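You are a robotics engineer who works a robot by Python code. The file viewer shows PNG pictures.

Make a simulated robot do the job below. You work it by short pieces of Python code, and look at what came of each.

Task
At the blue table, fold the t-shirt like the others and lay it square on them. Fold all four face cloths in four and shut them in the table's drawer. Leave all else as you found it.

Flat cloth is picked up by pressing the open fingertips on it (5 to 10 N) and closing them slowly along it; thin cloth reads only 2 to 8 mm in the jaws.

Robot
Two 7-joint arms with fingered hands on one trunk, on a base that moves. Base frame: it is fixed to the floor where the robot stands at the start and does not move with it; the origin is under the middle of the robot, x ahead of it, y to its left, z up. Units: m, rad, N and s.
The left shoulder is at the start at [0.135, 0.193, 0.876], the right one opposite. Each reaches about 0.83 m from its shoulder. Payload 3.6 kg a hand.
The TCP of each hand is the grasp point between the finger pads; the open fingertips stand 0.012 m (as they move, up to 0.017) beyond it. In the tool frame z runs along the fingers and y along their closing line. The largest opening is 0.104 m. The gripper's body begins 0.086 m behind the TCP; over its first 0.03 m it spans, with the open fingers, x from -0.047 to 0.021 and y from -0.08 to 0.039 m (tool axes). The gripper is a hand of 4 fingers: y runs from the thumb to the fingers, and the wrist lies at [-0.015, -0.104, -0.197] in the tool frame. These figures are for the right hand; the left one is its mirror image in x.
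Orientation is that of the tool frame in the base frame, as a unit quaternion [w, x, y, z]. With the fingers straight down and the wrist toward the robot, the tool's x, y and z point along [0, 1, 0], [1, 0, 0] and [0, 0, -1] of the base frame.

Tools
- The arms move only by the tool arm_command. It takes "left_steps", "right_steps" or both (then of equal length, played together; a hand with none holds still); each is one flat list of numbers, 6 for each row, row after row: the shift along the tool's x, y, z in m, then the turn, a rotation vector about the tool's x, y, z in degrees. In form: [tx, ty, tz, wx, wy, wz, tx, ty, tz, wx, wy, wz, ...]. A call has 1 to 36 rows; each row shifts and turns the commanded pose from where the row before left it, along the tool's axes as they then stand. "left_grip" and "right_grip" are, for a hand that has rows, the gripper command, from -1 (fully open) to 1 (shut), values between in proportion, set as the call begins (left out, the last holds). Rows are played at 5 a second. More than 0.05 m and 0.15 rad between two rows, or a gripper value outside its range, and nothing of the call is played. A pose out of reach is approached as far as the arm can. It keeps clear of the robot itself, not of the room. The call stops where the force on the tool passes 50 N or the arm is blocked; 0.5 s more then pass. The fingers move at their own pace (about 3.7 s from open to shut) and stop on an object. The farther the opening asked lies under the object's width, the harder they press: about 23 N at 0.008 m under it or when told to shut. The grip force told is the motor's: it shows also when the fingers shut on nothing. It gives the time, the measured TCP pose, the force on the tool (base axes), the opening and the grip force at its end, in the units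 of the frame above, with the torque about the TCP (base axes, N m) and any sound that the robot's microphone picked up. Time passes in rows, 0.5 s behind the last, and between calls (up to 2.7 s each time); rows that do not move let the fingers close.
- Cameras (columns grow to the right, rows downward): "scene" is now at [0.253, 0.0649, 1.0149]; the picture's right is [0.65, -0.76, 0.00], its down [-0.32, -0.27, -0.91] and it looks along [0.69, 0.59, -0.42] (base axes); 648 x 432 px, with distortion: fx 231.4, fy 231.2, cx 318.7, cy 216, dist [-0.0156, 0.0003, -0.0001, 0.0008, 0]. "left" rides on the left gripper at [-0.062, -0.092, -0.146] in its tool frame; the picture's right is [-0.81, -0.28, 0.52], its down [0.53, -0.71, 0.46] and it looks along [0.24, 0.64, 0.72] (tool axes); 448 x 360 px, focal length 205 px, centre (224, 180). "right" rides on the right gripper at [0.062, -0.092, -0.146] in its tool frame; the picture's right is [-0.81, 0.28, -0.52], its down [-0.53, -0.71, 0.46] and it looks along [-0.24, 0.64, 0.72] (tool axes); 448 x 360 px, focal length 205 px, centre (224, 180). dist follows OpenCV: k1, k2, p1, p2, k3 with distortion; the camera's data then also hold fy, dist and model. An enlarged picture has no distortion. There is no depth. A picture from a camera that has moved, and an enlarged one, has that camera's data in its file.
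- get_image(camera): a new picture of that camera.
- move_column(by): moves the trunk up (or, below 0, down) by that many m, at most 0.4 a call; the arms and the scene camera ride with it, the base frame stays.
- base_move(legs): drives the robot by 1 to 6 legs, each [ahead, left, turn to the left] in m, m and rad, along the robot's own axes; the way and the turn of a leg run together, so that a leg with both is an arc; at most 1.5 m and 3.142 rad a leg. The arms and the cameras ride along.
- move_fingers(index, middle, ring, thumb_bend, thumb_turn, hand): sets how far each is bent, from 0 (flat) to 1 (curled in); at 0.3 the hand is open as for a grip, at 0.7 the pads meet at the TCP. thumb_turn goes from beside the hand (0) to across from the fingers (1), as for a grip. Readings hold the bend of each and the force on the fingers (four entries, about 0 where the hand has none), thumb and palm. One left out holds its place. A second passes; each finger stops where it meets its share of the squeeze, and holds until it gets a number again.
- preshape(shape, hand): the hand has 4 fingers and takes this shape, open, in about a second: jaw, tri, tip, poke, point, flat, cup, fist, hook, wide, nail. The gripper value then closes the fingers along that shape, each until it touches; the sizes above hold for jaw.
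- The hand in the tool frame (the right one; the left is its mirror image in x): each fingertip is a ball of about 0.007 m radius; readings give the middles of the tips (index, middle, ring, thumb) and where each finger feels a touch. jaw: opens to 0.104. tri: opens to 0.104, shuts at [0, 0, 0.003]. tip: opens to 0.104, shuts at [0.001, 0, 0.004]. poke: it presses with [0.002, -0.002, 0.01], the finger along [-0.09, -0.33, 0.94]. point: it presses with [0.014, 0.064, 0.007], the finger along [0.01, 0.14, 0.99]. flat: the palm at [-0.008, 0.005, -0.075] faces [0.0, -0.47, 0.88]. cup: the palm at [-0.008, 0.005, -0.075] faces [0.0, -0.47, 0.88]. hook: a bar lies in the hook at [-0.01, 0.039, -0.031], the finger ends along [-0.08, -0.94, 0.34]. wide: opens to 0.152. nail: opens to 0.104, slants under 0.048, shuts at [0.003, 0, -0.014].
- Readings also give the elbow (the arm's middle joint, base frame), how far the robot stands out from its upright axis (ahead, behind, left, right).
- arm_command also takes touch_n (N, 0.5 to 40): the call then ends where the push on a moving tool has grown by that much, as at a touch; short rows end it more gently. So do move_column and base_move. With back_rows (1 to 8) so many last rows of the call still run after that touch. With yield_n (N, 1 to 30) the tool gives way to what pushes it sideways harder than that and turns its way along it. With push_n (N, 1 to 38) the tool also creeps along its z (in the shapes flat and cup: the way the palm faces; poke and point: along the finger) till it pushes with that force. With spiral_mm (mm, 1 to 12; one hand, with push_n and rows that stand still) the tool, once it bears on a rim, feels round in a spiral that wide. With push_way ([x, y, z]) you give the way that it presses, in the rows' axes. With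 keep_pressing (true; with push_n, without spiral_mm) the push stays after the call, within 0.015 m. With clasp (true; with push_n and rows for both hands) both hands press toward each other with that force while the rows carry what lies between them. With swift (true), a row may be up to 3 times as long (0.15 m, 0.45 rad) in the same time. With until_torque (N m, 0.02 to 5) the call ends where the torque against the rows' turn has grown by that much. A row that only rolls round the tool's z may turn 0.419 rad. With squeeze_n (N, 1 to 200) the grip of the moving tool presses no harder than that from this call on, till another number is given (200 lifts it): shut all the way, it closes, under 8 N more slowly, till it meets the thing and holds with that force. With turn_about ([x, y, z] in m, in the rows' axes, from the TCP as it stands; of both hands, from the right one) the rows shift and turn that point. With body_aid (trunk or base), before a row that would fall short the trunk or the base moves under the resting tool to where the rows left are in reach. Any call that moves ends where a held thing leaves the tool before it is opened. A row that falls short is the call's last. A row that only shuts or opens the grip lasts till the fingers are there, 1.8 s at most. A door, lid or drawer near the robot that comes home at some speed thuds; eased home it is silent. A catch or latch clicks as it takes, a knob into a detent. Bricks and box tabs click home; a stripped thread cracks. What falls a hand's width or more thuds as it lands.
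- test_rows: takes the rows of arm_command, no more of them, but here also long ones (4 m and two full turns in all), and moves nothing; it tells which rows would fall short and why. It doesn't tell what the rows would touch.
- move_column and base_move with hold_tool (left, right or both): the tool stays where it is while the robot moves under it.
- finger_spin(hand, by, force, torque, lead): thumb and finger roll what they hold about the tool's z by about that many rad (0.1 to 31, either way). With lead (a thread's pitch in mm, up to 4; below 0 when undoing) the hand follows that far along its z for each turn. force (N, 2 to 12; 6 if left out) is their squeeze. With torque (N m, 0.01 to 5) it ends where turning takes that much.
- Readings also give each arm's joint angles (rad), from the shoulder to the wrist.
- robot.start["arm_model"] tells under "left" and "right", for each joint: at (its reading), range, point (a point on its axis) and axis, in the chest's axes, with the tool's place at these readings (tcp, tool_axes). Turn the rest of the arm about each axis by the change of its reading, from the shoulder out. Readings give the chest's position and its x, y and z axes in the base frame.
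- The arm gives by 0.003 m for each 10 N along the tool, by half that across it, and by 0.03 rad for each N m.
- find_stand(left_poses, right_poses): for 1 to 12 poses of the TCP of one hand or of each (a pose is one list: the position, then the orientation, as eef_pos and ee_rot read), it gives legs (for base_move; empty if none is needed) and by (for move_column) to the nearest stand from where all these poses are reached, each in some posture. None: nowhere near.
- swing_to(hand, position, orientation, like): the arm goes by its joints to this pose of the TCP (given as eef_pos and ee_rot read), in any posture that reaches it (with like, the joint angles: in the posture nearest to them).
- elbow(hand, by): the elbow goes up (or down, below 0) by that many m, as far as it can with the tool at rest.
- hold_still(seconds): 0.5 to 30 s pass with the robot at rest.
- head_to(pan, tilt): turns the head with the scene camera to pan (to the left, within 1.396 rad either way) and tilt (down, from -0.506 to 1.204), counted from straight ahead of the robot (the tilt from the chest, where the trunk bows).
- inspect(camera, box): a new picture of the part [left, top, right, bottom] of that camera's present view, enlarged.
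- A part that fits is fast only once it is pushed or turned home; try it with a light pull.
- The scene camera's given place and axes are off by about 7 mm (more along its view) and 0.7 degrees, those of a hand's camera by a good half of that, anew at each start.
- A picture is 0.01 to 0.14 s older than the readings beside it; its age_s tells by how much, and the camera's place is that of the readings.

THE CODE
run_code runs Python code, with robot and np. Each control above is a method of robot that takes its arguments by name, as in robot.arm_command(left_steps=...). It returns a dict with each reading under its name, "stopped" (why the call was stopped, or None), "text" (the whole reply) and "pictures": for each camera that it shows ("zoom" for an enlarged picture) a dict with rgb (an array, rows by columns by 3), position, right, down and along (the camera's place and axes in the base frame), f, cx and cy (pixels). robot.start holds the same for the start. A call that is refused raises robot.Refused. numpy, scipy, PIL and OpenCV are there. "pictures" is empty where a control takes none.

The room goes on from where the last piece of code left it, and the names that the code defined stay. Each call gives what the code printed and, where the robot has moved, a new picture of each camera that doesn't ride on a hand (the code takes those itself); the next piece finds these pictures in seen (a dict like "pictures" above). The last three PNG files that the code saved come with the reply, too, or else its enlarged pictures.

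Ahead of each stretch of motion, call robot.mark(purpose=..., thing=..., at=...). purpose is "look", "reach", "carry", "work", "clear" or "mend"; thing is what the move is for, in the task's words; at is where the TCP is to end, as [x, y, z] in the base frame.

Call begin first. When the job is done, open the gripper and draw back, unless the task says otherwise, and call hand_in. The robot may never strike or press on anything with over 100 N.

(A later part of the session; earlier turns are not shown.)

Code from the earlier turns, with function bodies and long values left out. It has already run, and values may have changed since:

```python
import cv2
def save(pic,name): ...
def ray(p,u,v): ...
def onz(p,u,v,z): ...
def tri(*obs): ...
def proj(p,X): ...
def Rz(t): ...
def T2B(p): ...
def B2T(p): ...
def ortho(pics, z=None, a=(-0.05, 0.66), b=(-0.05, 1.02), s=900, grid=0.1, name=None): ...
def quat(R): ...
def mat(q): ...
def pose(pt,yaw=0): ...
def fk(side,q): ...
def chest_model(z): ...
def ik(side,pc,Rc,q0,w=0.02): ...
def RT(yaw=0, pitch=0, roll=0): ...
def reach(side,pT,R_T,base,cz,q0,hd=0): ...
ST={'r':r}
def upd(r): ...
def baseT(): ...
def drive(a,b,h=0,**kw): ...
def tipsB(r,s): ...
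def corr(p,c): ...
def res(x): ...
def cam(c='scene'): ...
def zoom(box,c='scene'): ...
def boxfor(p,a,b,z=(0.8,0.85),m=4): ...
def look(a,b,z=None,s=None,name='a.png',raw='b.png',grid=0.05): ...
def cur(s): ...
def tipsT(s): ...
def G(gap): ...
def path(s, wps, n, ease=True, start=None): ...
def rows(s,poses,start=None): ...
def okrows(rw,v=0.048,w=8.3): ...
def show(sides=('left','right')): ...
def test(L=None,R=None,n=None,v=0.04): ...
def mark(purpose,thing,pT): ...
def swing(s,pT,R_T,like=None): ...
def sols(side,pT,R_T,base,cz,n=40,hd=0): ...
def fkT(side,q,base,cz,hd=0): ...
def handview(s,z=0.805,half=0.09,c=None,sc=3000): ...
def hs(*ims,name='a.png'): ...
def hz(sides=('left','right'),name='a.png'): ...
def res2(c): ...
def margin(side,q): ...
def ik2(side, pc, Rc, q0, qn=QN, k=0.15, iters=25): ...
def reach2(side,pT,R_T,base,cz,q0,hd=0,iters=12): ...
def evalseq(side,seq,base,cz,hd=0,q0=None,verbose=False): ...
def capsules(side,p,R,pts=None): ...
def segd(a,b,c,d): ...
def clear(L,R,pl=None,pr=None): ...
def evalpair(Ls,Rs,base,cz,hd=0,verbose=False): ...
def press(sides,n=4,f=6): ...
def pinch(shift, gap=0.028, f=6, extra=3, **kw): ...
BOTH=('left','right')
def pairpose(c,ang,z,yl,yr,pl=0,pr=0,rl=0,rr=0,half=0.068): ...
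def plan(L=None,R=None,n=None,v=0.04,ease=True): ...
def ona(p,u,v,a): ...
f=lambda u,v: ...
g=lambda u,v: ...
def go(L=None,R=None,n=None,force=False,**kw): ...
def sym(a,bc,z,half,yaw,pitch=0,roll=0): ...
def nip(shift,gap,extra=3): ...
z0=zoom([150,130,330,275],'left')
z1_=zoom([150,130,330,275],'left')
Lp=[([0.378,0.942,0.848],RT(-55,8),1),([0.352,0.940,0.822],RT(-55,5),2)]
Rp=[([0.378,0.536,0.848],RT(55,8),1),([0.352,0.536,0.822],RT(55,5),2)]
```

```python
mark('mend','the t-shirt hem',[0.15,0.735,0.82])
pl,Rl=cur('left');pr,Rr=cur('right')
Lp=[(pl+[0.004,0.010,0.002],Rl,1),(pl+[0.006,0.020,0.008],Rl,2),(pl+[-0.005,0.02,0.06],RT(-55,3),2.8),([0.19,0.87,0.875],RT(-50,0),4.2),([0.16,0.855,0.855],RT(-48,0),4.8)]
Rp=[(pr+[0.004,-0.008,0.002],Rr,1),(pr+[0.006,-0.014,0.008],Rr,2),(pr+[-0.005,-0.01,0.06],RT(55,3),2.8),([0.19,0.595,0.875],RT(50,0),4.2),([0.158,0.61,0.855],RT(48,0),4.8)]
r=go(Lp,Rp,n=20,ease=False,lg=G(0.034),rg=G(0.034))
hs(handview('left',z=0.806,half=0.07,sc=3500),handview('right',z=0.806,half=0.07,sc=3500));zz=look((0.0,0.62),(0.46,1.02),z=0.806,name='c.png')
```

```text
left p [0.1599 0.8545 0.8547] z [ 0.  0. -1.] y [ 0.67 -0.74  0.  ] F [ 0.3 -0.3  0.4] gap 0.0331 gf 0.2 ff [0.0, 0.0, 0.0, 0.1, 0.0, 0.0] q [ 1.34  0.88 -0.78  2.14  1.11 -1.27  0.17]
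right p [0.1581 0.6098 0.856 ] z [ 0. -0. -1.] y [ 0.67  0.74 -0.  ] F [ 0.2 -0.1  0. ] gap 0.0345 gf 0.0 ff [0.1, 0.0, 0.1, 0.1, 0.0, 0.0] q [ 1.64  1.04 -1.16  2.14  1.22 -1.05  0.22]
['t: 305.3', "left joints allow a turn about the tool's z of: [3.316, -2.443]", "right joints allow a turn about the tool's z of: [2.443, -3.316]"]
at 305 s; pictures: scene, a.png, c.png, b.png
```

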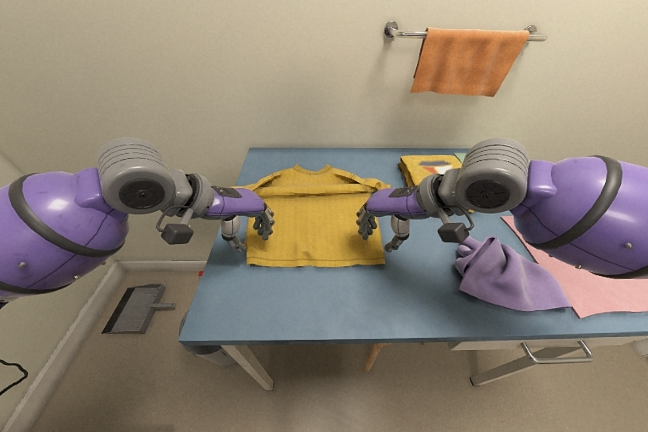

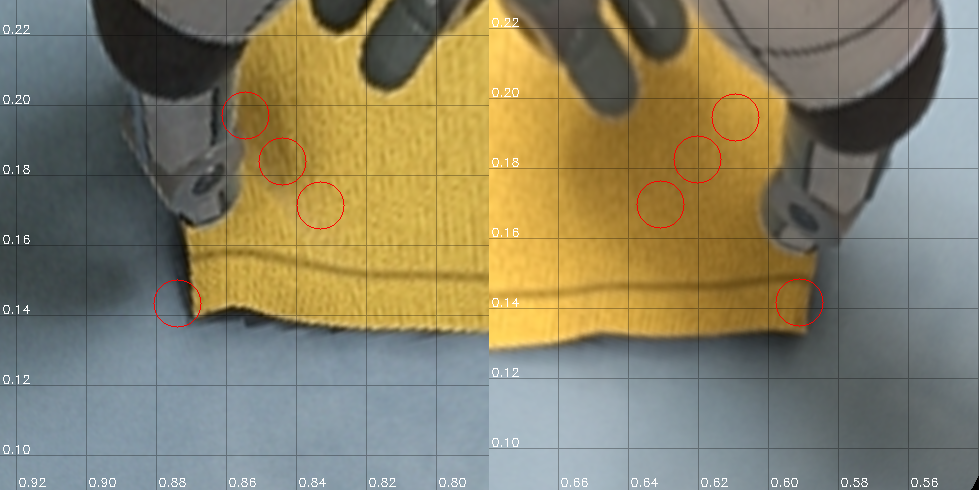

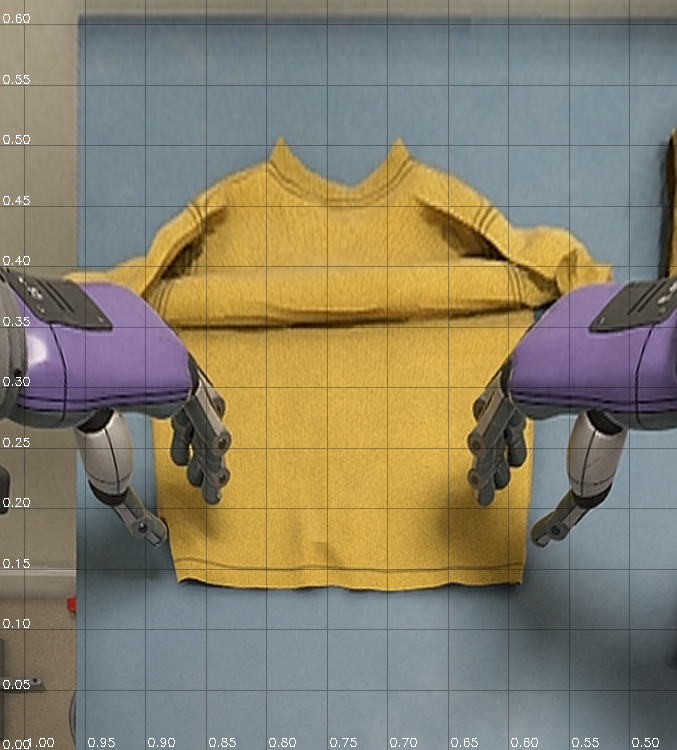

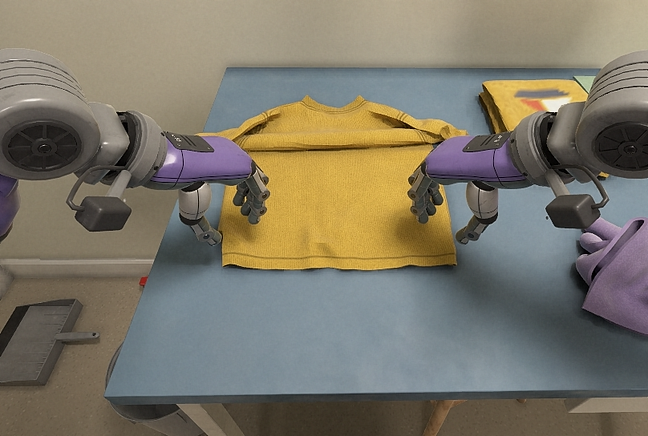

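```python
r=go([([0.162,0.850,0.821],RT(-48,0))],[([0.158,0.610,0.821],RT(48,0))],n=4,quiet=True)
press(BOTH,4,7)
pinch({'left':0.5,'right':0.5},gap=0.034,f=7)
r=go([([0.15,0.856,0.835],RT(-50,3))],[([0.146,0.606,0.835],RT(50,3))],n=5)
r=drive(-0.39,0.737);show()
hz();zz=look((0.0,0.62),(0.46,1.02),z=0.806,name='c.png')
```

```text
left p [0.1617 0.8498 0.8131] z [-0.  0. -1.] y [ 0.67 -0.74 -0.  ] F [0.1 0.6 5.8] gap 0.0342 gf 0.0 ff [0.0, 0.1, 0.0, 0.0, 0.0, 0.1] q [ 1.26  0.86 -0.83  2.09  1.03 -1.19  0.14]
right p [0.1584 0.6113 0.8133] z [-0.  0. -1.] y [0.67 0.74 0.  ] F [ 0.1 -0.8  6.6] gap 0.0348 gf 0.2 ff [0.0, 0.1, 0.1, 0.1, 0.1, 0.1] q [ 1.55  1.02 -1.19  2.09  1.13 -0.96  0.2 ]
['t: 307.8', "left joints allow a turn about the tool's z of: [3.316, -1.222]", "right joints allow a turn about the tool's z of: [2.443, -3.316]"]
left p [0.167  0.844  0.8134] z [-0. -0. -1.] y [ 0.67 -0.74 -0.  ] F [0.1 1.2 8. ] gap 0.0 gf 23.8 ff [0.0, 0.0, 0.0, 0.0, 0.0, 0.0] q [ 1.28  0.84 -0.83  2.07  1.02 -1.2   0.14]
right p [0.1636 0.6167 0.8137] z [-0.  0. -1.] y [ 0.67  0.74 -0.  ] F [-0.1 -0.9  5.3] gap 0.0 gf 23.1 ff [0.0, 0.1, 0.0, 0.1, 0.0, 0.0] q [ 1.56  0.99 -1.19  2.07  1.13 -0.98  0.2 ]
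['t: 310.3', "left joints allow a turn about the tool's z of: [3.316, -1.222]", "right joints allow a turn about the tool's z of: [2.443, -3.316]"]
left p [0.1505 0.8558 0.8319] z [ 0.03 -0.04 -1.  ] y [ 0.64 -0.77  0.05] F [-0.1 -1.9 -0.1] gap 0.0 gf 22.8 ff [0.0, 0.0, 0.0, 0.0, 0.0, 0.1] q [ 1.24  0.93 -0.78  2.17  1.09 -1.15  0.11]
right p [0.1452 0.6061 0.8316] z [ 0.03  0.04 -1.  ] y [0.64 0.76 0.05] F [0.1 1.5 0.2] gap 0.0 gf 23.0 ff [0.0, 0.1, 0.1, 0.1, 0.1, 0.0] q [ 1.54  1.1  -1.16  2.17  1.18 -0.91  0.16]
['t: 311.8', "left joints allow a turn about the tool's z of: [3.316, -1.222]", "right joints allow a turn about the tool's z of: [2.443, -3.316]"]
base [-0.3871  0.7402 -0.0116]
left p [0.0794 0.8511 0.8322] z [ 0.03 -0.04 -1.  ] y [ 0.64 -0.77  0.05] F [ 0.1 -1.6  0. ] gap 0.0 gf 23.0 ff [0.1, 0.0, 0.0, 0.0, 0.0, 0.0] q [ 1.24  0.93 -0.78  2.17  1.09 -1.15  0.11]
right p [0.075  0.6017 0.8324] z [ 0.03  0.04 -1.  ] y [0.64 0.76 0.05] F [0.  1.6 0.1] gap 0.0 gf 22.9 ff [0.0, 0.0, 0.0, 0.0, 0.1, 0.0] q [ 1.54  1.1  -1.16  2.17  1.18 -0.92  0.16]
['t: 313.2']
at 313 s; pictures: scene, a.png, c.png, b.png
```

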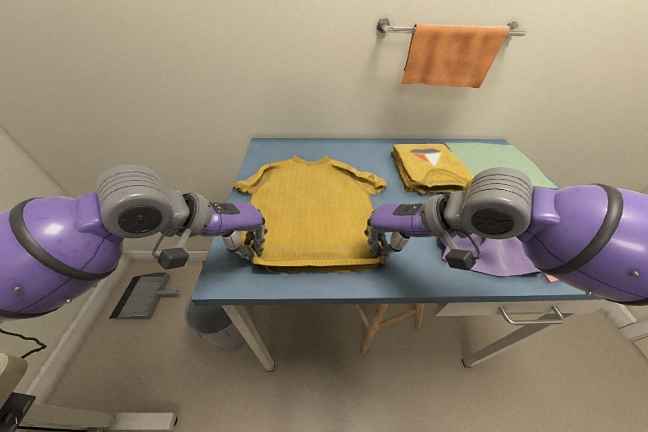

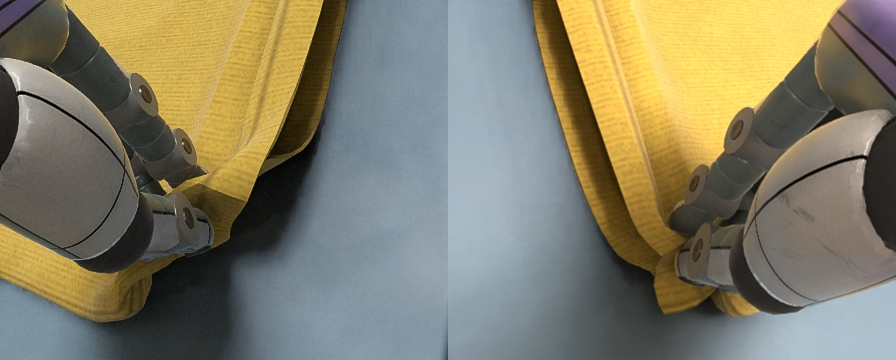

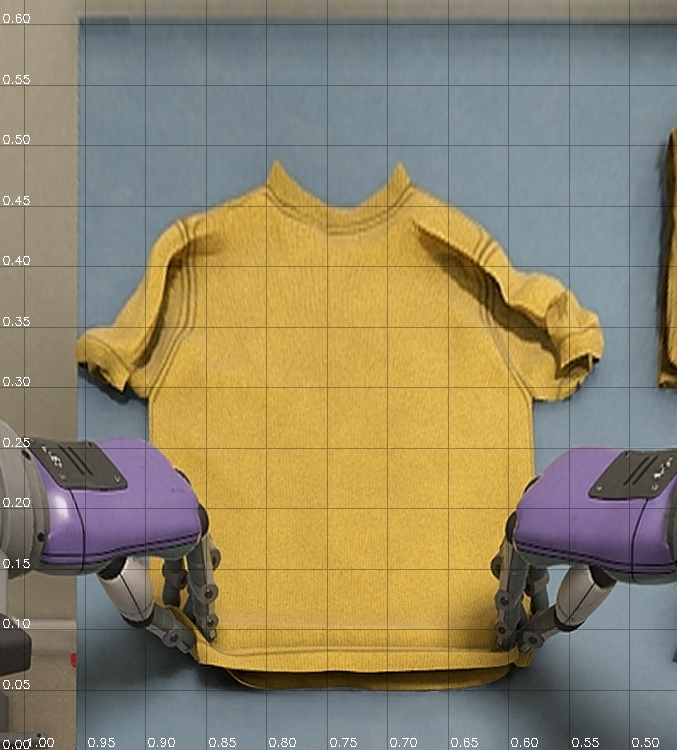

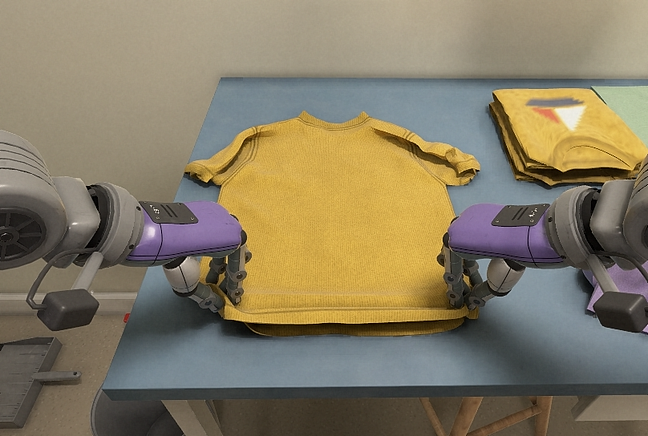

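```python
pl,Rl=cur('left');pr,Rr=cur('right')
r=go([(pl+[-0.004,0,-0.011],RT(-50,0))],[(pr+[-0.002,0,-0.011],RT(50,0))],n=2,quiet=True)
pl,Rl=cur('left');pr,Rr=cur('right')
Lp=[(pl+[-0.010,0.014,0],RT(-54,-2),1),(pl+[-0.02,0.065,-0.001],RT(-62,-4),2.2),(pl+[0.0,0.08,0.05],RT(-62,0),3),([0.22,0.97,0.90],RT(-62,8),4.4)]
Rp=[(pr+[-0.010,-0.014,0],RT(54,-2),1),(pr+[-0.02,-0.06,-0.001],RT(62,-4),2.2),(pr+[0.0,-0.06,0.06],RT(62,0),3),([0.22,0.53,0.92],RT(55,8),4.4)]
mark('mend','the t-shirt sleeves',[0.34,0.74,0.85])
r=go(Lp,Rp,n=19,ease=False,lg=G(0.034),rg=G(0.034))
r=drive(-0.28,0.74,0.0)
pL,pR=cam('left'),cam('right')
zl_=zoom(boxfor(pL,(0.27,0.46),(0.84,0.98),(0.8,0.84)),'left');zr_=zoom(boxfor(pR,(0.27,0.46),(0.50,0.66),(0.8,0.84)),'right')
hs(cv2.resize(zl_['rgb'],None,fx=1.4,fy=1.4),cv2.resize(zr_['rgb'],None,fx=1.4,fy=1.4));zz=look((0.0,0.55),(0.46,1.02),z=0.806,name='c.png')
```

```text
left p [0.2208 0.9703 0.8999] z [ 0.06 -0.12 -0.99] y [ 0.47 -0.87  0.14] F [ 0.1 -0.   0.2] gap 0.0357 gf 0.0 ff [0.0, 0.0, 0.0, 0.0, 0.1, 0.0] q [ 1.56  0.81 -0.65  1.35  1.61 -1.35 -0.78]
right p [0.2198 0.5297 0.9194] z [ 0.08  0.11 -0.99] y [0.57 0.81 0.14] F [-0.1  0.  -0.3] gap 0.0333 gf 0.0 ff [0.1, 0.0, 0.0, 0.1, 0.0, 0.0] q [ 1.76  0.91 -1.01  1.48  1.69 -1.11 -0.53]
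['t: 318.9', "left joints allow a turn about the tool's z of: [1.047, -3.665]", "right joints allow a turn about the tool's z of: [3.665, -1.222]"]
base [-0.2795  0.7373 -0.0046]
at 320 s; pictures: scene, a.png, c.png, b.png
```

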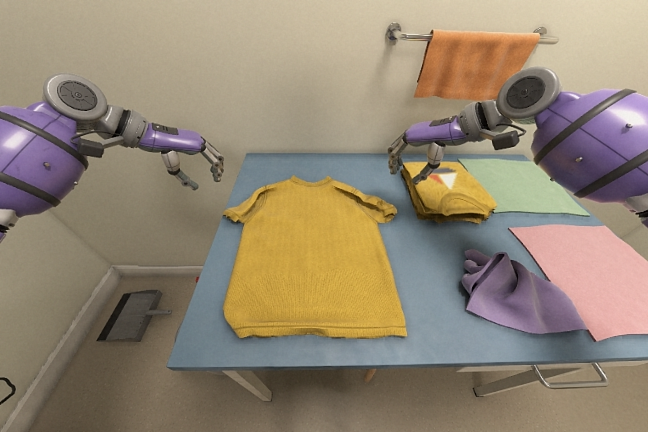

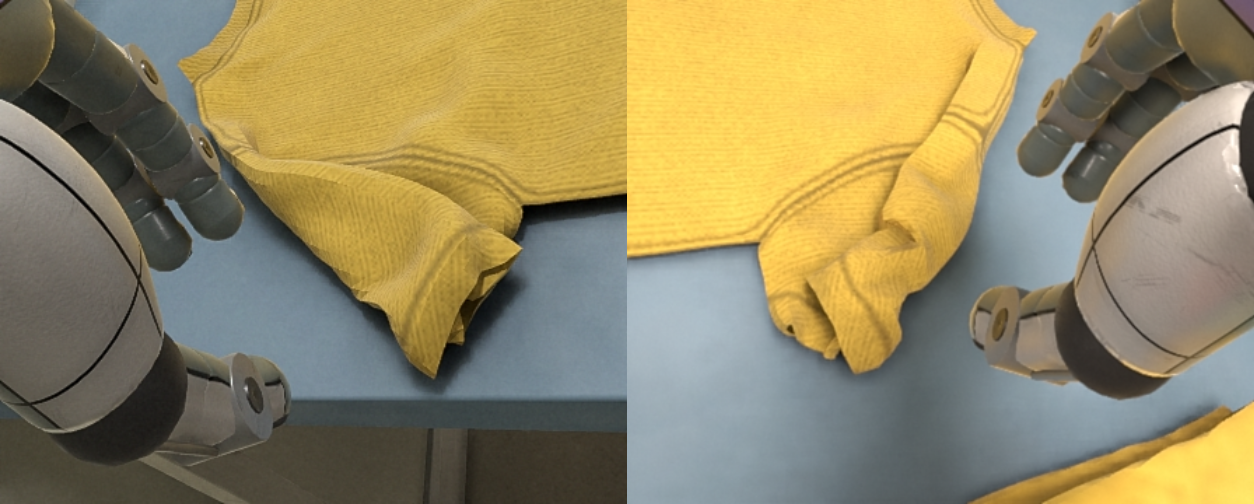

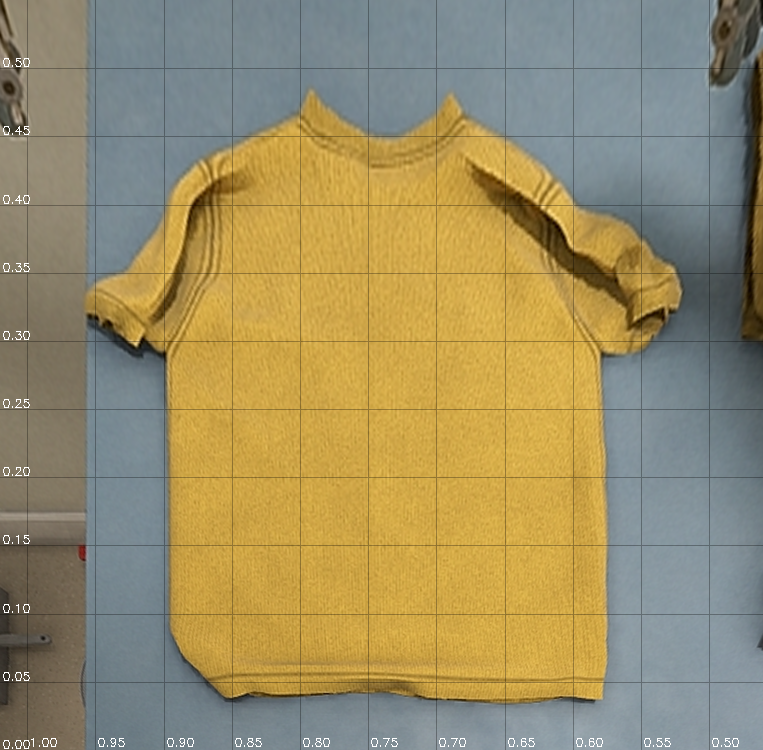

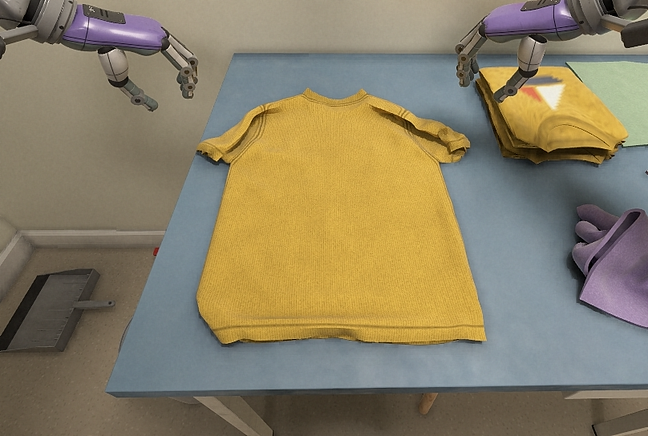

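```python
p=cam();zsR=zoom(boxfor(p,(0.27,0.42),(0.50,0.62),(0.8,0.84)));zsL=zoom(boxfor(p,(0.27,0.42),(0.86,0.98),(0.8,0.84)))
hs(zsL['rgb'],zsR['rgb'])
for nm,o in dict(Rtip=[(zz,447,153),(zr_,*g(808,274))],Rout=[(zz,470,146),(zr_,*g(865,372))],Ltip=[(zz,221,160),(zl_,*f(522,250))],Lout=[(zz,197,150),(zl_,*f(433,378))]).items():
    x_,e=tri(*o);print(nm,B2T(x_),e)
cz=ST['r']['chest position'][2]
# right side fold: left hand at hem (fingers outside), right hand at sleeve
Ls=[([0.07,0.598,0.813],RT(-90)),([0.07,0.68,0.83],RT(-90,20)),([0.07,0.76,0.825],RT(-90,0))]
Rs=[([0.335,0.545,0.822],RT(30)),([0.375,0.65,0.9],RT(60,0)),([0.37,0.79,0.83],RT(70,-5))]
for base in [(-0.28,0.737),(-0.3,0.70)]: print(evalpair(Ls,Rs,base,cz))
Rs=[([0.07,0.875,0.813],RT(90)),([0.07,0.79,0.83],RT(90,20)),([0.07,0.72,0.825],RT(90,0))]
Ls=[([0.325,0.925,0.822],RT(-20)),([0.375,0.83,0.9],RT(-60,0)),([0.37,0.69,0.83],RT(-70,-5))]
for base in [(-0.28,0.737),(-0.3,0.77)]: print(evalpair(Ls,Rs,base,cz))
```

```text
Rtip [0.3049 0.5634 0.8102] [0.0013, 0.0013]
Rout [0.32   0.5239 0.8109] [0.0007, 0.0007]
Ltip [0.2895 0.9103 0.8128] [0.0013, 0.0013]
Lout [0.3151 0.9526 0.8107] [0.0006, 0.0006]
(0.22, 0.44, [0.098, 0.195, 0.132])
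(0.27, -0.03, [0.098, 0.195, 0.102])
(0.46, 0.22, [0.084, 0.199, 0.132])
(-0.16, 0.27, [0.084, 0.199, 0.1])
at 320 s; pictures: a.png
```

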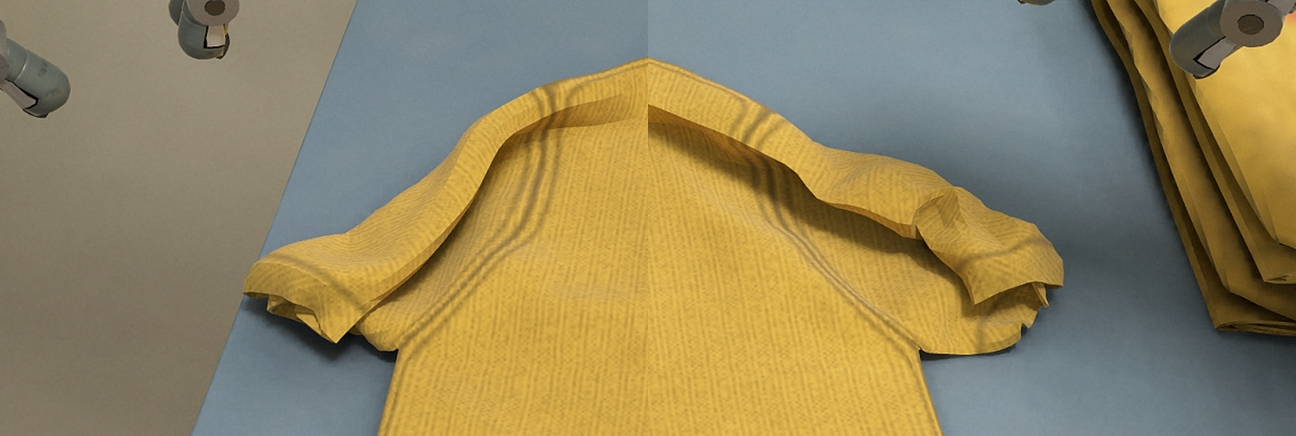

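```python
Ls=[([0.062,0.602,0.813],RT(-90)),([0.062,0.65,0.85],RT(-90,10)),([0.062,0.693,0.83],RT(-90,22)),([0.062,0.775,0.825],RT(-90,0))]
Rs=[([0.328,0.552,0.82],RT(15,3)),([0.395,0.64,0.905],RT(25,0)),([0.395,0.775,0.835],RT(25,0,-8)),([0.39,0.83,0.835],RT(25,0,0))]
print(evalpair(Ls,Rs,baseT()[:2],cz,verbose=True))
mark('reach','the t-shirt',[0.328,0.552,0.82])
Lp=[([0.15,0.76,0.90],RT(-80,3)),([0.064,0.605,0.855],RT(-90))];Rp=[([0.33,0.545,0.89],RT(25,5)),([0.328,0.552,0.855],RT(15,3))]
test(Lp,Rp)
r=go(Lp,Rp,lg=G(0.029),rg=G(0.038))
hs(handview('left',z=0.805,half=0.07,sc=3500),handview('right',z=0.815,half=0.07,sc=3500))
```

```text
left [0.06 0.6  0.81] m 0.47 [ 1.84  0.3  -1.63  2.04  1.15 -0.93  0.22] el [0.1  0.99 1.02] wr [0.08 0.71 1.01]
   left [0.06 0.65 0.85] m 0.28 [ 1.83  0.58 -1.57  2.23  1.21 -0.77  0.11] el [0.07 1.08 1.03] wr [0.08 0.79 1.03]
   left [0.06 0.69 0.83] m 0.25 [ 1.72  0.84 -1.64  2.26  1.38 -0.45 -0.28] el [0.02 1.14 1.02] wr [0.08 0.86 0.97]
   left [0.06 0.78 0.82] m 0.17 [ 1.83  0.92 -1.59  2.34  1.39 -0.88 -0.18] el [0.01 1.16 1.05] wr [0.08 0.88 1.02]
   right [0.33 0.55 0.82] m 0.76 [ 1.84  0.92 -1.51  1.76  0.92 -0.9   0.77] el [0.01 0.31 1.05] wr [0.22 0.51 1.01]
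   right [0.4  0.64 0.9 ] m 0.96 [ 2.01  0.57 -1.42  1.36  1.23 -1.05  0.4 ] el [0.08 0.4  1.08] wr [0.31 0.58 1.1 ]
   right [0.4  0.78 0.84] m 0.58 [ 1.93  0.18 -1.52  1.16  0.91 -1.05  0.65] el [0.11 0.52 1.05] wr [0.3  0.74 1.03]
   right [0.39 0.83 0.84] m 0.47 [ 1.91  0.06 -1.48  1.03  1.   -0.99  0.64] el [0.11 0.55 1.05] wr [0.3  0.77 1.03]
(0.17, 0.47, [0.085, 0.157, 0.101, 0.109])
every row is in reach
left fingertips at the last pose, as now bent (base frame): [[0.58, 0.75, 0.851], [0.596, 0.755, 0.851], [0.611, 0.763, 0.855], [0.566, 0.797, 0.852]]
right fingertips at the last pose, as now bent (base frame): [[0.854, 0.85, 0.853], [0.864, 0.837, 0.853], [0.874, 0.824, 0.857], [0.819, 0.815, 0.851]]
left p [0.0628 0.605  0.8543] z [ 0.01 -0.   -1.  ] y [ 0. -1.  0.] F [0.1 0.1 0.3] gap 0.0282 gf 0.0 ff [0.0, 0.0, 0.1, 0.1, 0.0, 0.1] q [ 1.51  0.23 -1.16  2.08  1.07 -1.4   0.04]
right p [0.3265 0.5527 0.8561] z [ 0.05  0.01 -1.  ] y [0.96 0.26 0.05] F [0.3 0.1 0. ] gap 0.0394 gf 0.0 ff [0.0, 0.0, 0.1, 0.1, 0.0, 0.0] q [ 1.7   0.88 -1.16  1.78  0.93 -1.09  0.62]
['t: 325.2', "left joints allow a turn about the tool's z of: [1.396, -1.222]", "right joints allow a turn about the tool's z of: [2.793, -1.92]"]
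at 325 s; pictures: scene, a.png
```

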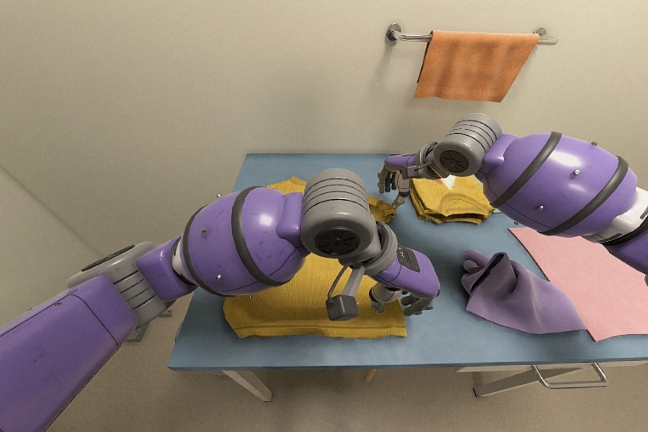

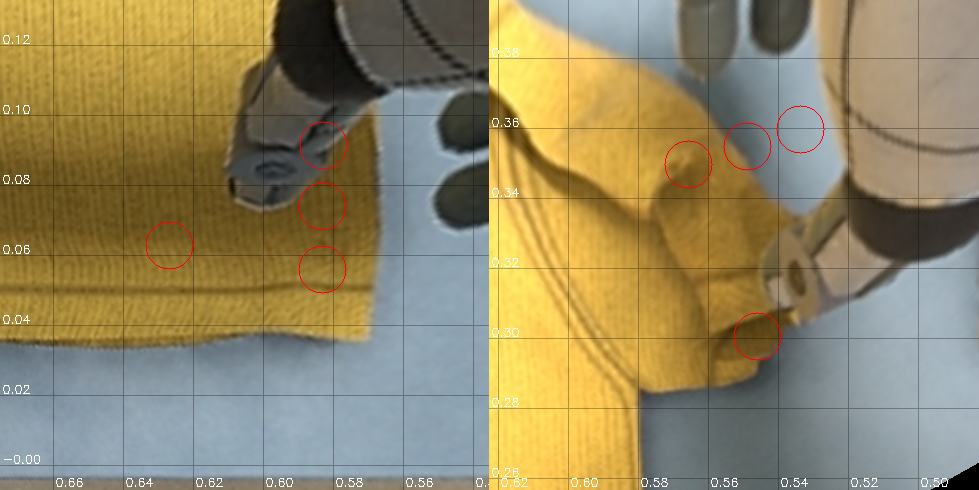

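```python
r=go([([0.061,0.600,0.819],RT(-90))],[([0.321,0.557,0.8205],RT(18,3))],n=5,quiet=True)
press(['left'],4,7)
mark('work','the t-shirt',[0.395,0.775,0.835])
pinch({'left':-1},gap=0.029,f=7)
nip({'right':-0.3},0.038)
r=go([([0.061,0.620,0.845],RT(-90,3))],[([0.34,0.548,0.855],RT(20,4)),([0.375,0.548,0.875],RT(25,4))],n=7)
hz();zz=look((0.0,0.55),(0.46,1.02),z=0.806,name='c.png')
```

```text
left p [0.0605 0.5992 0.8124] z [-0.  0. -1.] y [ 0. -1. -0.] F [-0.9  0.3  8.7] gap 0.0298 gf 0.0 ff [0.0, 0.0, 0.1, 0.0, 0.0, 0.1] q [ 1.44  0.24 -1.22  2.03  1.   -1.32 -0.02]
['t: 327.9', "left joints allow a turn about the tool's z of: [1.222, -1.222]"]
left p [0.0609 0.614  0.8132] z [-0. -0. -1.] y [ 0. -1.  0.] F [0.3 0.4 6.4] gap 0.0 gf 23.7 ff [0.0, 0.0, 0.0, 0.0, 0.1, 0.1] q [ 1.43  0.28 -1.2   2.07  1.02 -1.32 -0.03]
['t: 330.2', "left joints allow a turn about the tool's z of: [1.222, -1.222]"]
right p [0.3157 0.5555 0.82  ] z [ 0.05  0.02 -1.  ] y [0.95 0.3  0.05] F [0.4 0.2 1. ] gap 0.0 gf 22.9 ff [0.0, 0.0, 0.1, 0.0, 0.1, 0.0] q [ 1.62  0.9  -1.18  1.78  0.88 -1.01  0.6 ]
['t: 334.6', "right joints allow a turn about the tool's z of: [2.967, -2.094]"]
left p [0.061  0.6203 0.8425] z [-0.   -0.05 -1.  ] y [-0.   -1.    0.05] F [ 1.7 -0.5  0.2] gap 0.0 gf 23.0 ff [0.0, 0.0, 0.0, 0.1, 0.0, 0.0] q [ 1.45  0.31 -1.15  2.13  1.08 -1.33 -0.02]
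right p [0.3748 0.5484 0.8745] z [ 0.06  0.03 -1.  ] y [0.9  0.42 0.07] F [-1.2  0.7 -0.4] gap 0.0 gf 23.4 ff [0.1, 0.0, 0.0, 0.1, 0.0, 0.0] q [ 1.78  0.8  -1.16  1.5   1.16 -1.    0.23]
['t: 336.5', "left joints allow a turn about the tool's z of: [3.316, -1.222]", "right joints allow a turn about the tool's z of: [2.443, -1.222]"]
at 337 s; pictures: scene, a.png, c.png, b.png
```

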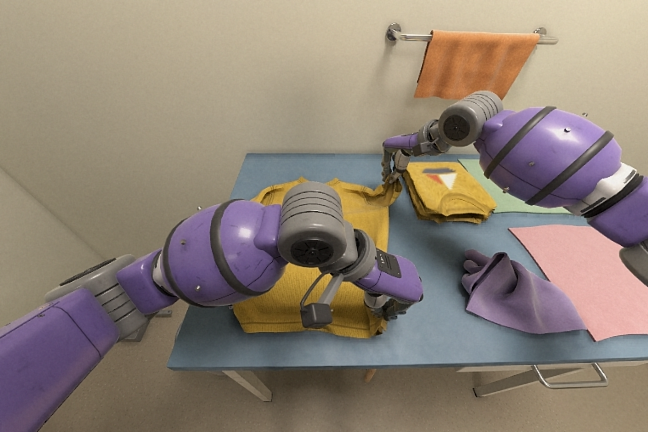

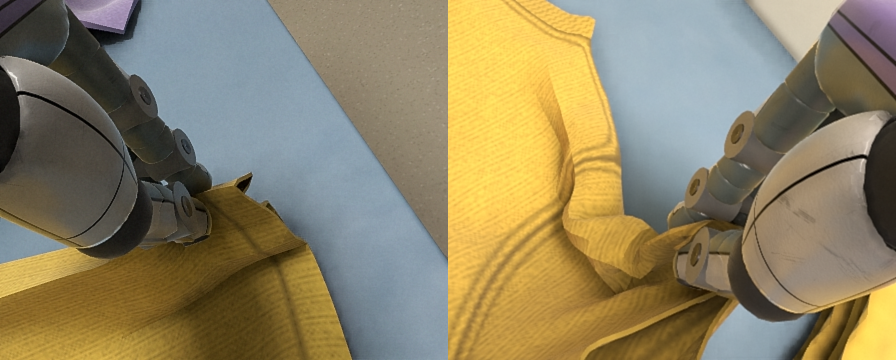

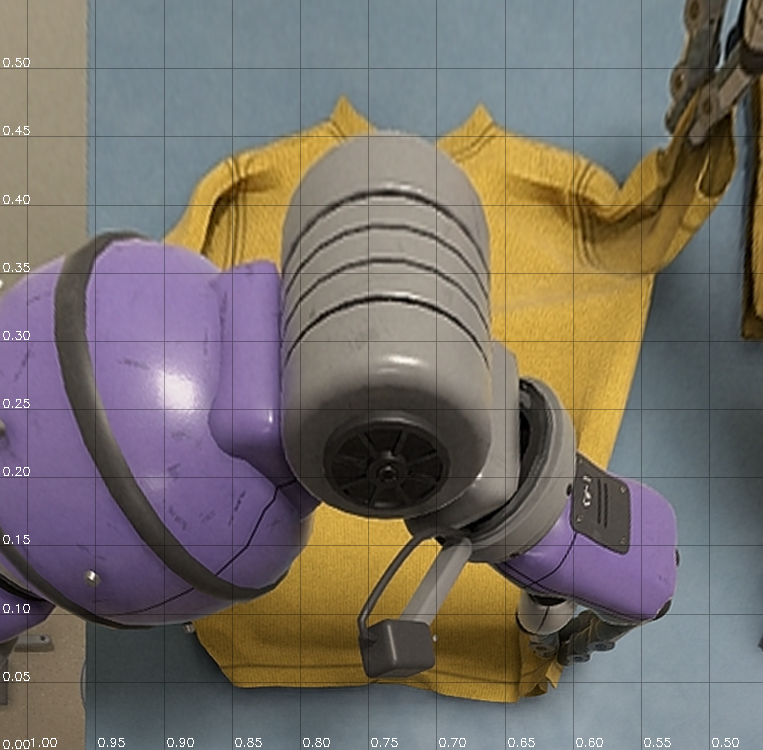

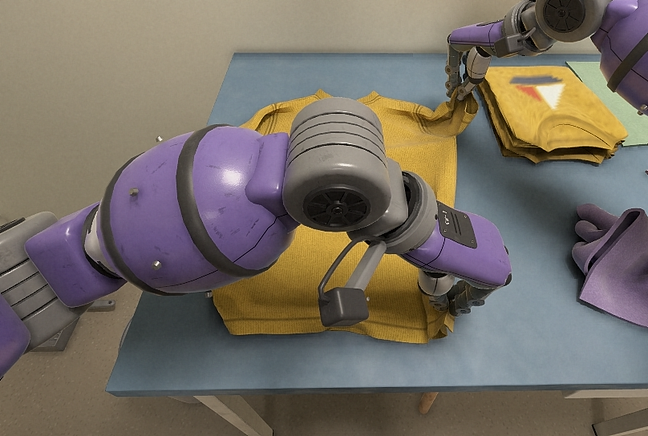

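```python
Lp=[([0.062,0.635,0.850],RT(-90,7),1),([0.063,0.655,0.851],RT(-90,12),2),([0.064,0.675,0.843],RT(-90,18),3),([0.064,0.688,0.829],RT(-90,22),4)]
Rp=[([0.366,0.59,0.888],RT(25,2,-3),1),([0.364,0.64,0.893],RT(25,0,-6),2),([0.364,0.69,0.872],RT(25,0,-10),3),([0.366,0.732,0.833],RT(25,0,-12),4)]
test(Lp,Rp,n=15)
r=go(Lp,Rp,n=15)
hs(cv2.resize(cam('left')['rgb'],None,fx=1.4,fy=1.4),cv2.resize(cam('right')['rgb'],None,fx=1.4,fy=1.4));zz=look((0.0,0.55),(0.46,1.02),z=0.806,name='c.png')
```

```text
every row is in reach
left fingertips at the last pose, as now bent (base frame): [[0.54, 0.841, 0.826], [0.554, 0.85, 0.826], [0.57, 0.862, 0.829], [0.541, 0.855, 0.822]]
right fingertips at the last pose, as now bent (base frame): [[0.801, 1.016, 0.827], [0.813, 1.006, 0.83], [0.824, 0.992, 0.838], [0.8, 1.003, 0.83]]
left p [0.0637 0.6881 0.8283] z [ 0.   -0.38 -0.93] y [-0.   -0.93  0.38] F [ 0.4 -0.2  0.3] gap 0.0 gf 22.7 ff [0.0, 0.1, 0.0, 0.1, 0.1, 0.0] q [ 1.15  0.71 -0.96  2.24  1.32 -0.91 -0.44]
right p [0.3665 0.7315 0.8332] z [ 0.09 -0.19 -0.98] y [0.91 0.42 0.  ] F [0.1 0.3 0.4] gap 0.0 gf 22.9 ff [0.0, 0.0, 0.1, 0.1, 0.0, 0.0] q [ 1.83  0.31 -1.35  1.42  0.72 -1.22  0.62]
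['t: 340.2', "left joints allow a turn about the tool's z of: [4.538, -0.873]", "right joints allow a turn about the tool's z of: [1.571, -1.222]"]
at 341 s; pictures: scene, a.png, c.png, b.png
```

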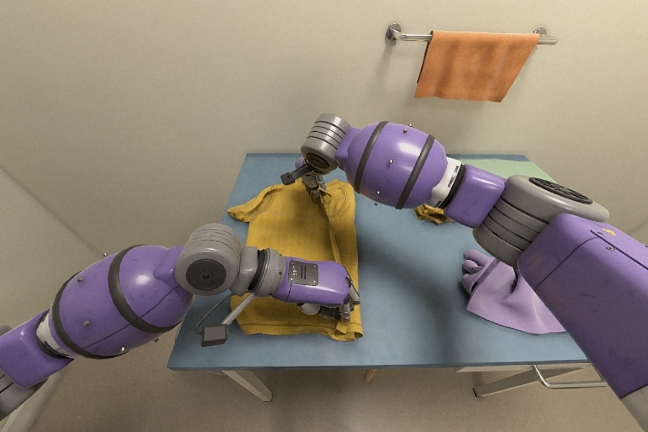

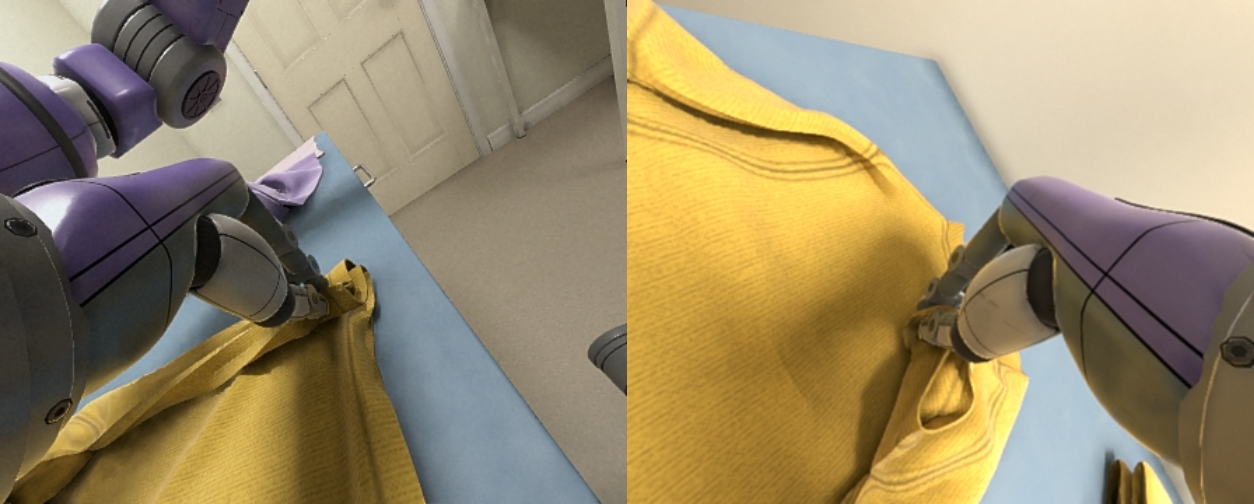

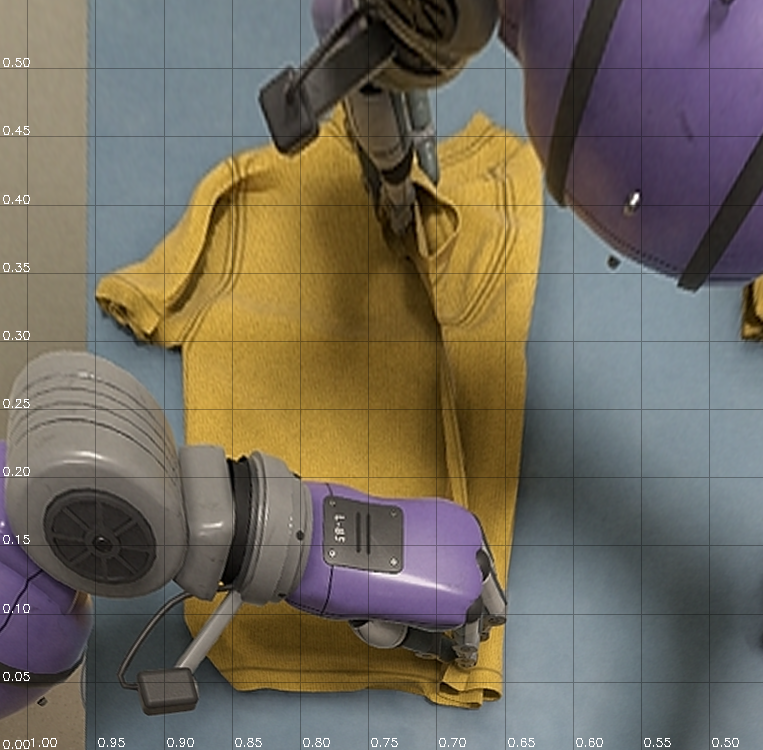

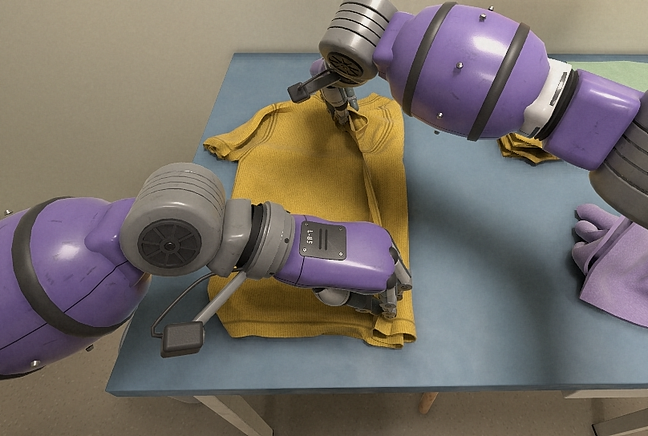

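```python
r=go(None,[([0.368,0.752,0.829],RT(25,0,-8))],n=3,quiet=True)
Lp=[([0.064,0.700,0.828],RT(-90,12),1),([0.063,0.720,0.826],RT(-90,2),2),([0.063,0.785,0.8235],RT(-90,-3),3.4),([0.07,0.80,0.87],RT(-88,0),4)]
Rp=[([0.368,0.756,0.830],RT(32,0,-4),1),([0.368,0.768,0.829],RT(42,2,0),2),([0.364,0.825,0.828],RT(55,6,0),3.4),([0.35,0.82,0.875],RT(58,5,0),4)]
test(Lp,Rp,n=17)
r=go(Lp,Rp,n=17,ease=False,lg=G(0.03),rg=G(0.034))
hs(cv2.resize(cam('left')['rgb'],None,fx=1.4,fy=1.4),cv2.resize(cam('right')['rgb'],None,fx=1.4,fy=1.4));zz=look((0.0,0.55),(0.46,1.02),z=0.806,name='c.png')
```

```text
every row is in reach
left fingertips at the last pose, as now bent (base frame): [[0.502, 0.948, 0.865], [0.515, 0.957, 0.866], [0.531, 0.968, 0.87], [0.501, 0.962, 0.866]]
right fingertips at the last pose, as now bent (base frame): [[0.749, 1.089, 0.872], [0.765, 1.087, 0.871], [0.783, 1.08, 0.875], [0.755, 1.077, 0.872]]
left p [0.0698 0.8001 0.8701] z [ 0. -0. -1.] y [ 0.03 -1.    0.  ] F [ 0.2 -0.4 -0.2] gap 0.0297 gf 0.0 ff [0.1, 0.0, 0.1, 0.0, 0.0, 0.0] q [ 1.4   0.9  -0.88  2.37  1.47 -1.3  -0.26]
right p [0.3502 0.8191 0.8752] z [ 0.05  0.08 -1.  ] y [0.53 0.84 0.09] F [-0.1  0.3 -0.2] gap 0.0335 gf 0.0 ff [0.0, 0.0, 0.0, 0.0, 0.1, 0.0] q [ 1.85  0.23 -1.22  1.22  1.29 -1.   -0.12]
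['t: 345.7', "left joints allow a turn about the tool's z of: [3.316, -0.349]", "right joints allow a turn about the tool's z of: [2.094, -0.698]"]
at 346 s; pictures: scene, a.png, c.png, b.png
```

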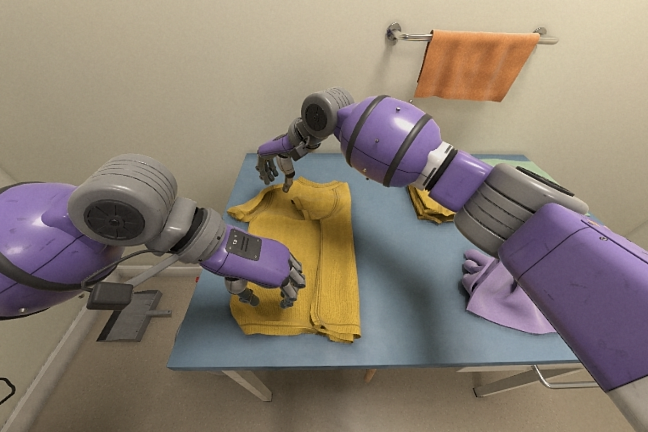

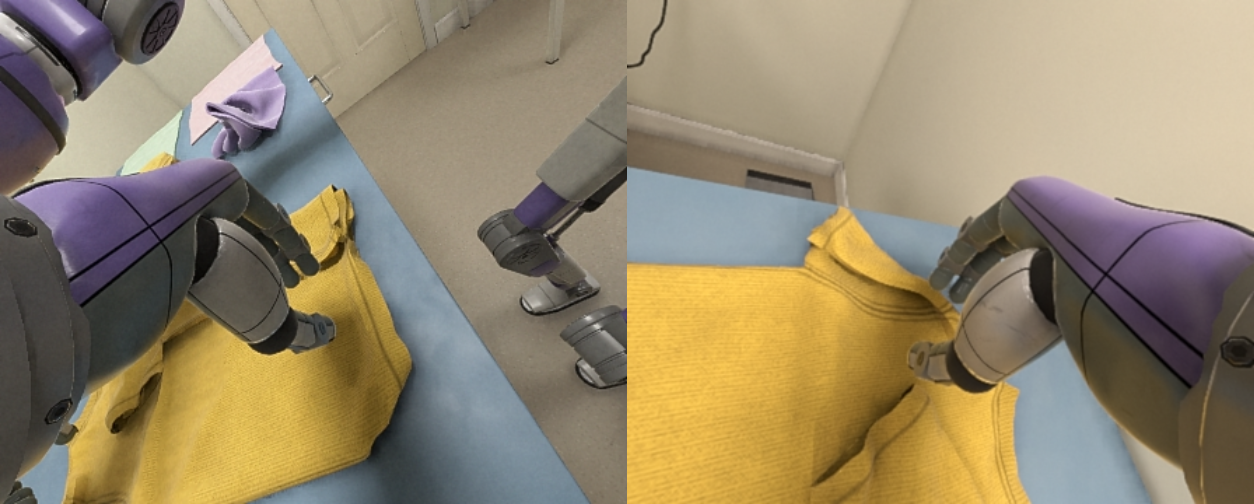

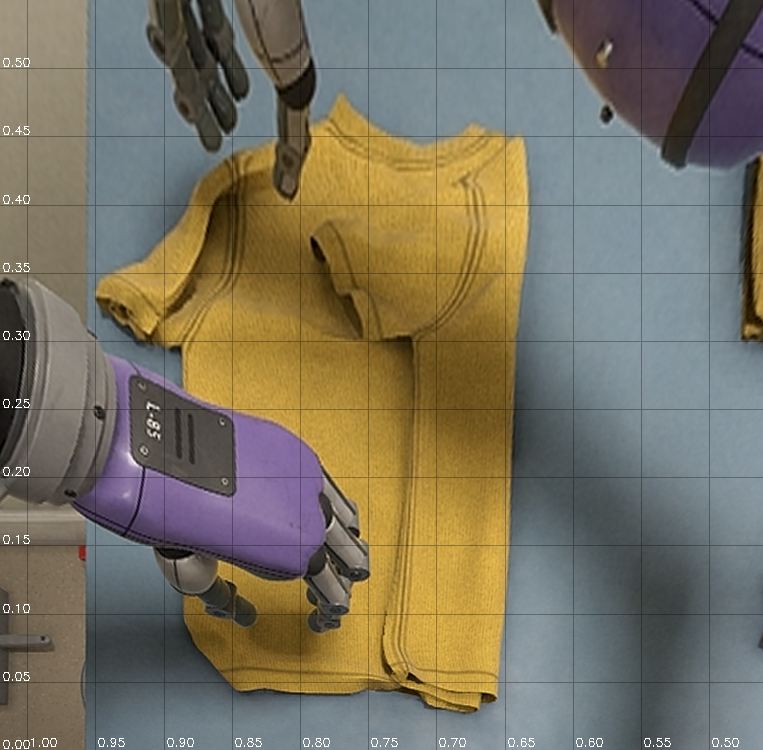

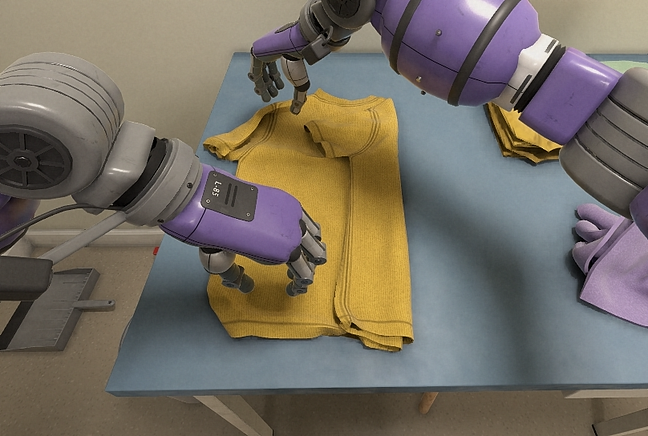

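```python
mark('reach','the t-shirt',[0.322,0.915,0.82])
Lp=[([0.11,0.93,0.90],RT(-75,0),1),([0.25,0.99,0.90],RT(-50,3),2),([0.322,0.918,0.86],RT(-25,3),3),([0.322,0.916,0.855],RT(-25,3),3.6)]
Rp=[([0.28,0.72,0.90],RT(66,3),1),([0.15,0.70,0.89],RT(80,0),2),([0.09,0.80,0.87],RT(88,0),3),([0.085,0.858,0.855],RT(90,0),3.6)]
test(Lp,Rp,n=22)
r=go(Lp,Rp,n=22,lg=G(0.038),rg=G(0.029))
hs(handview('left',z=0.815,half=0.07,sc=3500),handview('right',z=0.805,half=0.07,sc=3500))
```

```text
every row is in reach
left fingertips at the last pose, as now bent (base frame): [[0.713, 1.156, 0.851], [0.713, 1.173, 0.851], [0.715, 1.19, 0.855], [0.668, 1.164, 0.85]]
right fingertips at the last pose, as now bent (base frame): [[0.481, 1.035, 0.851], [0.496, 1.042, 0.851], [0.512, 1.049, 0.855], [0.506, 0.992, 0.852]]
left p [0.3226 0.9163 0.8534] z [ 0.04 -0.02 -1.  ] y [ 0.9  -0.43  0.05] F [0.4 0.  0.3] gap 0.0369 gf 0.1 ff [0.0, 0.0, 0.0, 0.0, 0.1, 0.0] q [ 1.48  0.82 -0.85  1.75  0.99 -1.17  0.29]
right p [0.0851 0.8578 0.855 ] z [-0.01 -0.   -1.  ] y [ 0.  1. -0.] F [ 0.2 -0.1 -0.1] gap 0.0288 gf 0.1 ff [0.0, 0.0, 0.1, 0.0, 0.0, 0.0] q [ 1.72  0.32 -1.33  2.02  1.24 -1.18  0.04]
['t: 350.4', "left joints allow a turn about the tool's z of: [1.92, -2.967]", "right joints allow a turn about the tool's z of: [2.618, -1.396]"]
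at 350 s; pictures: scene, a.png
```

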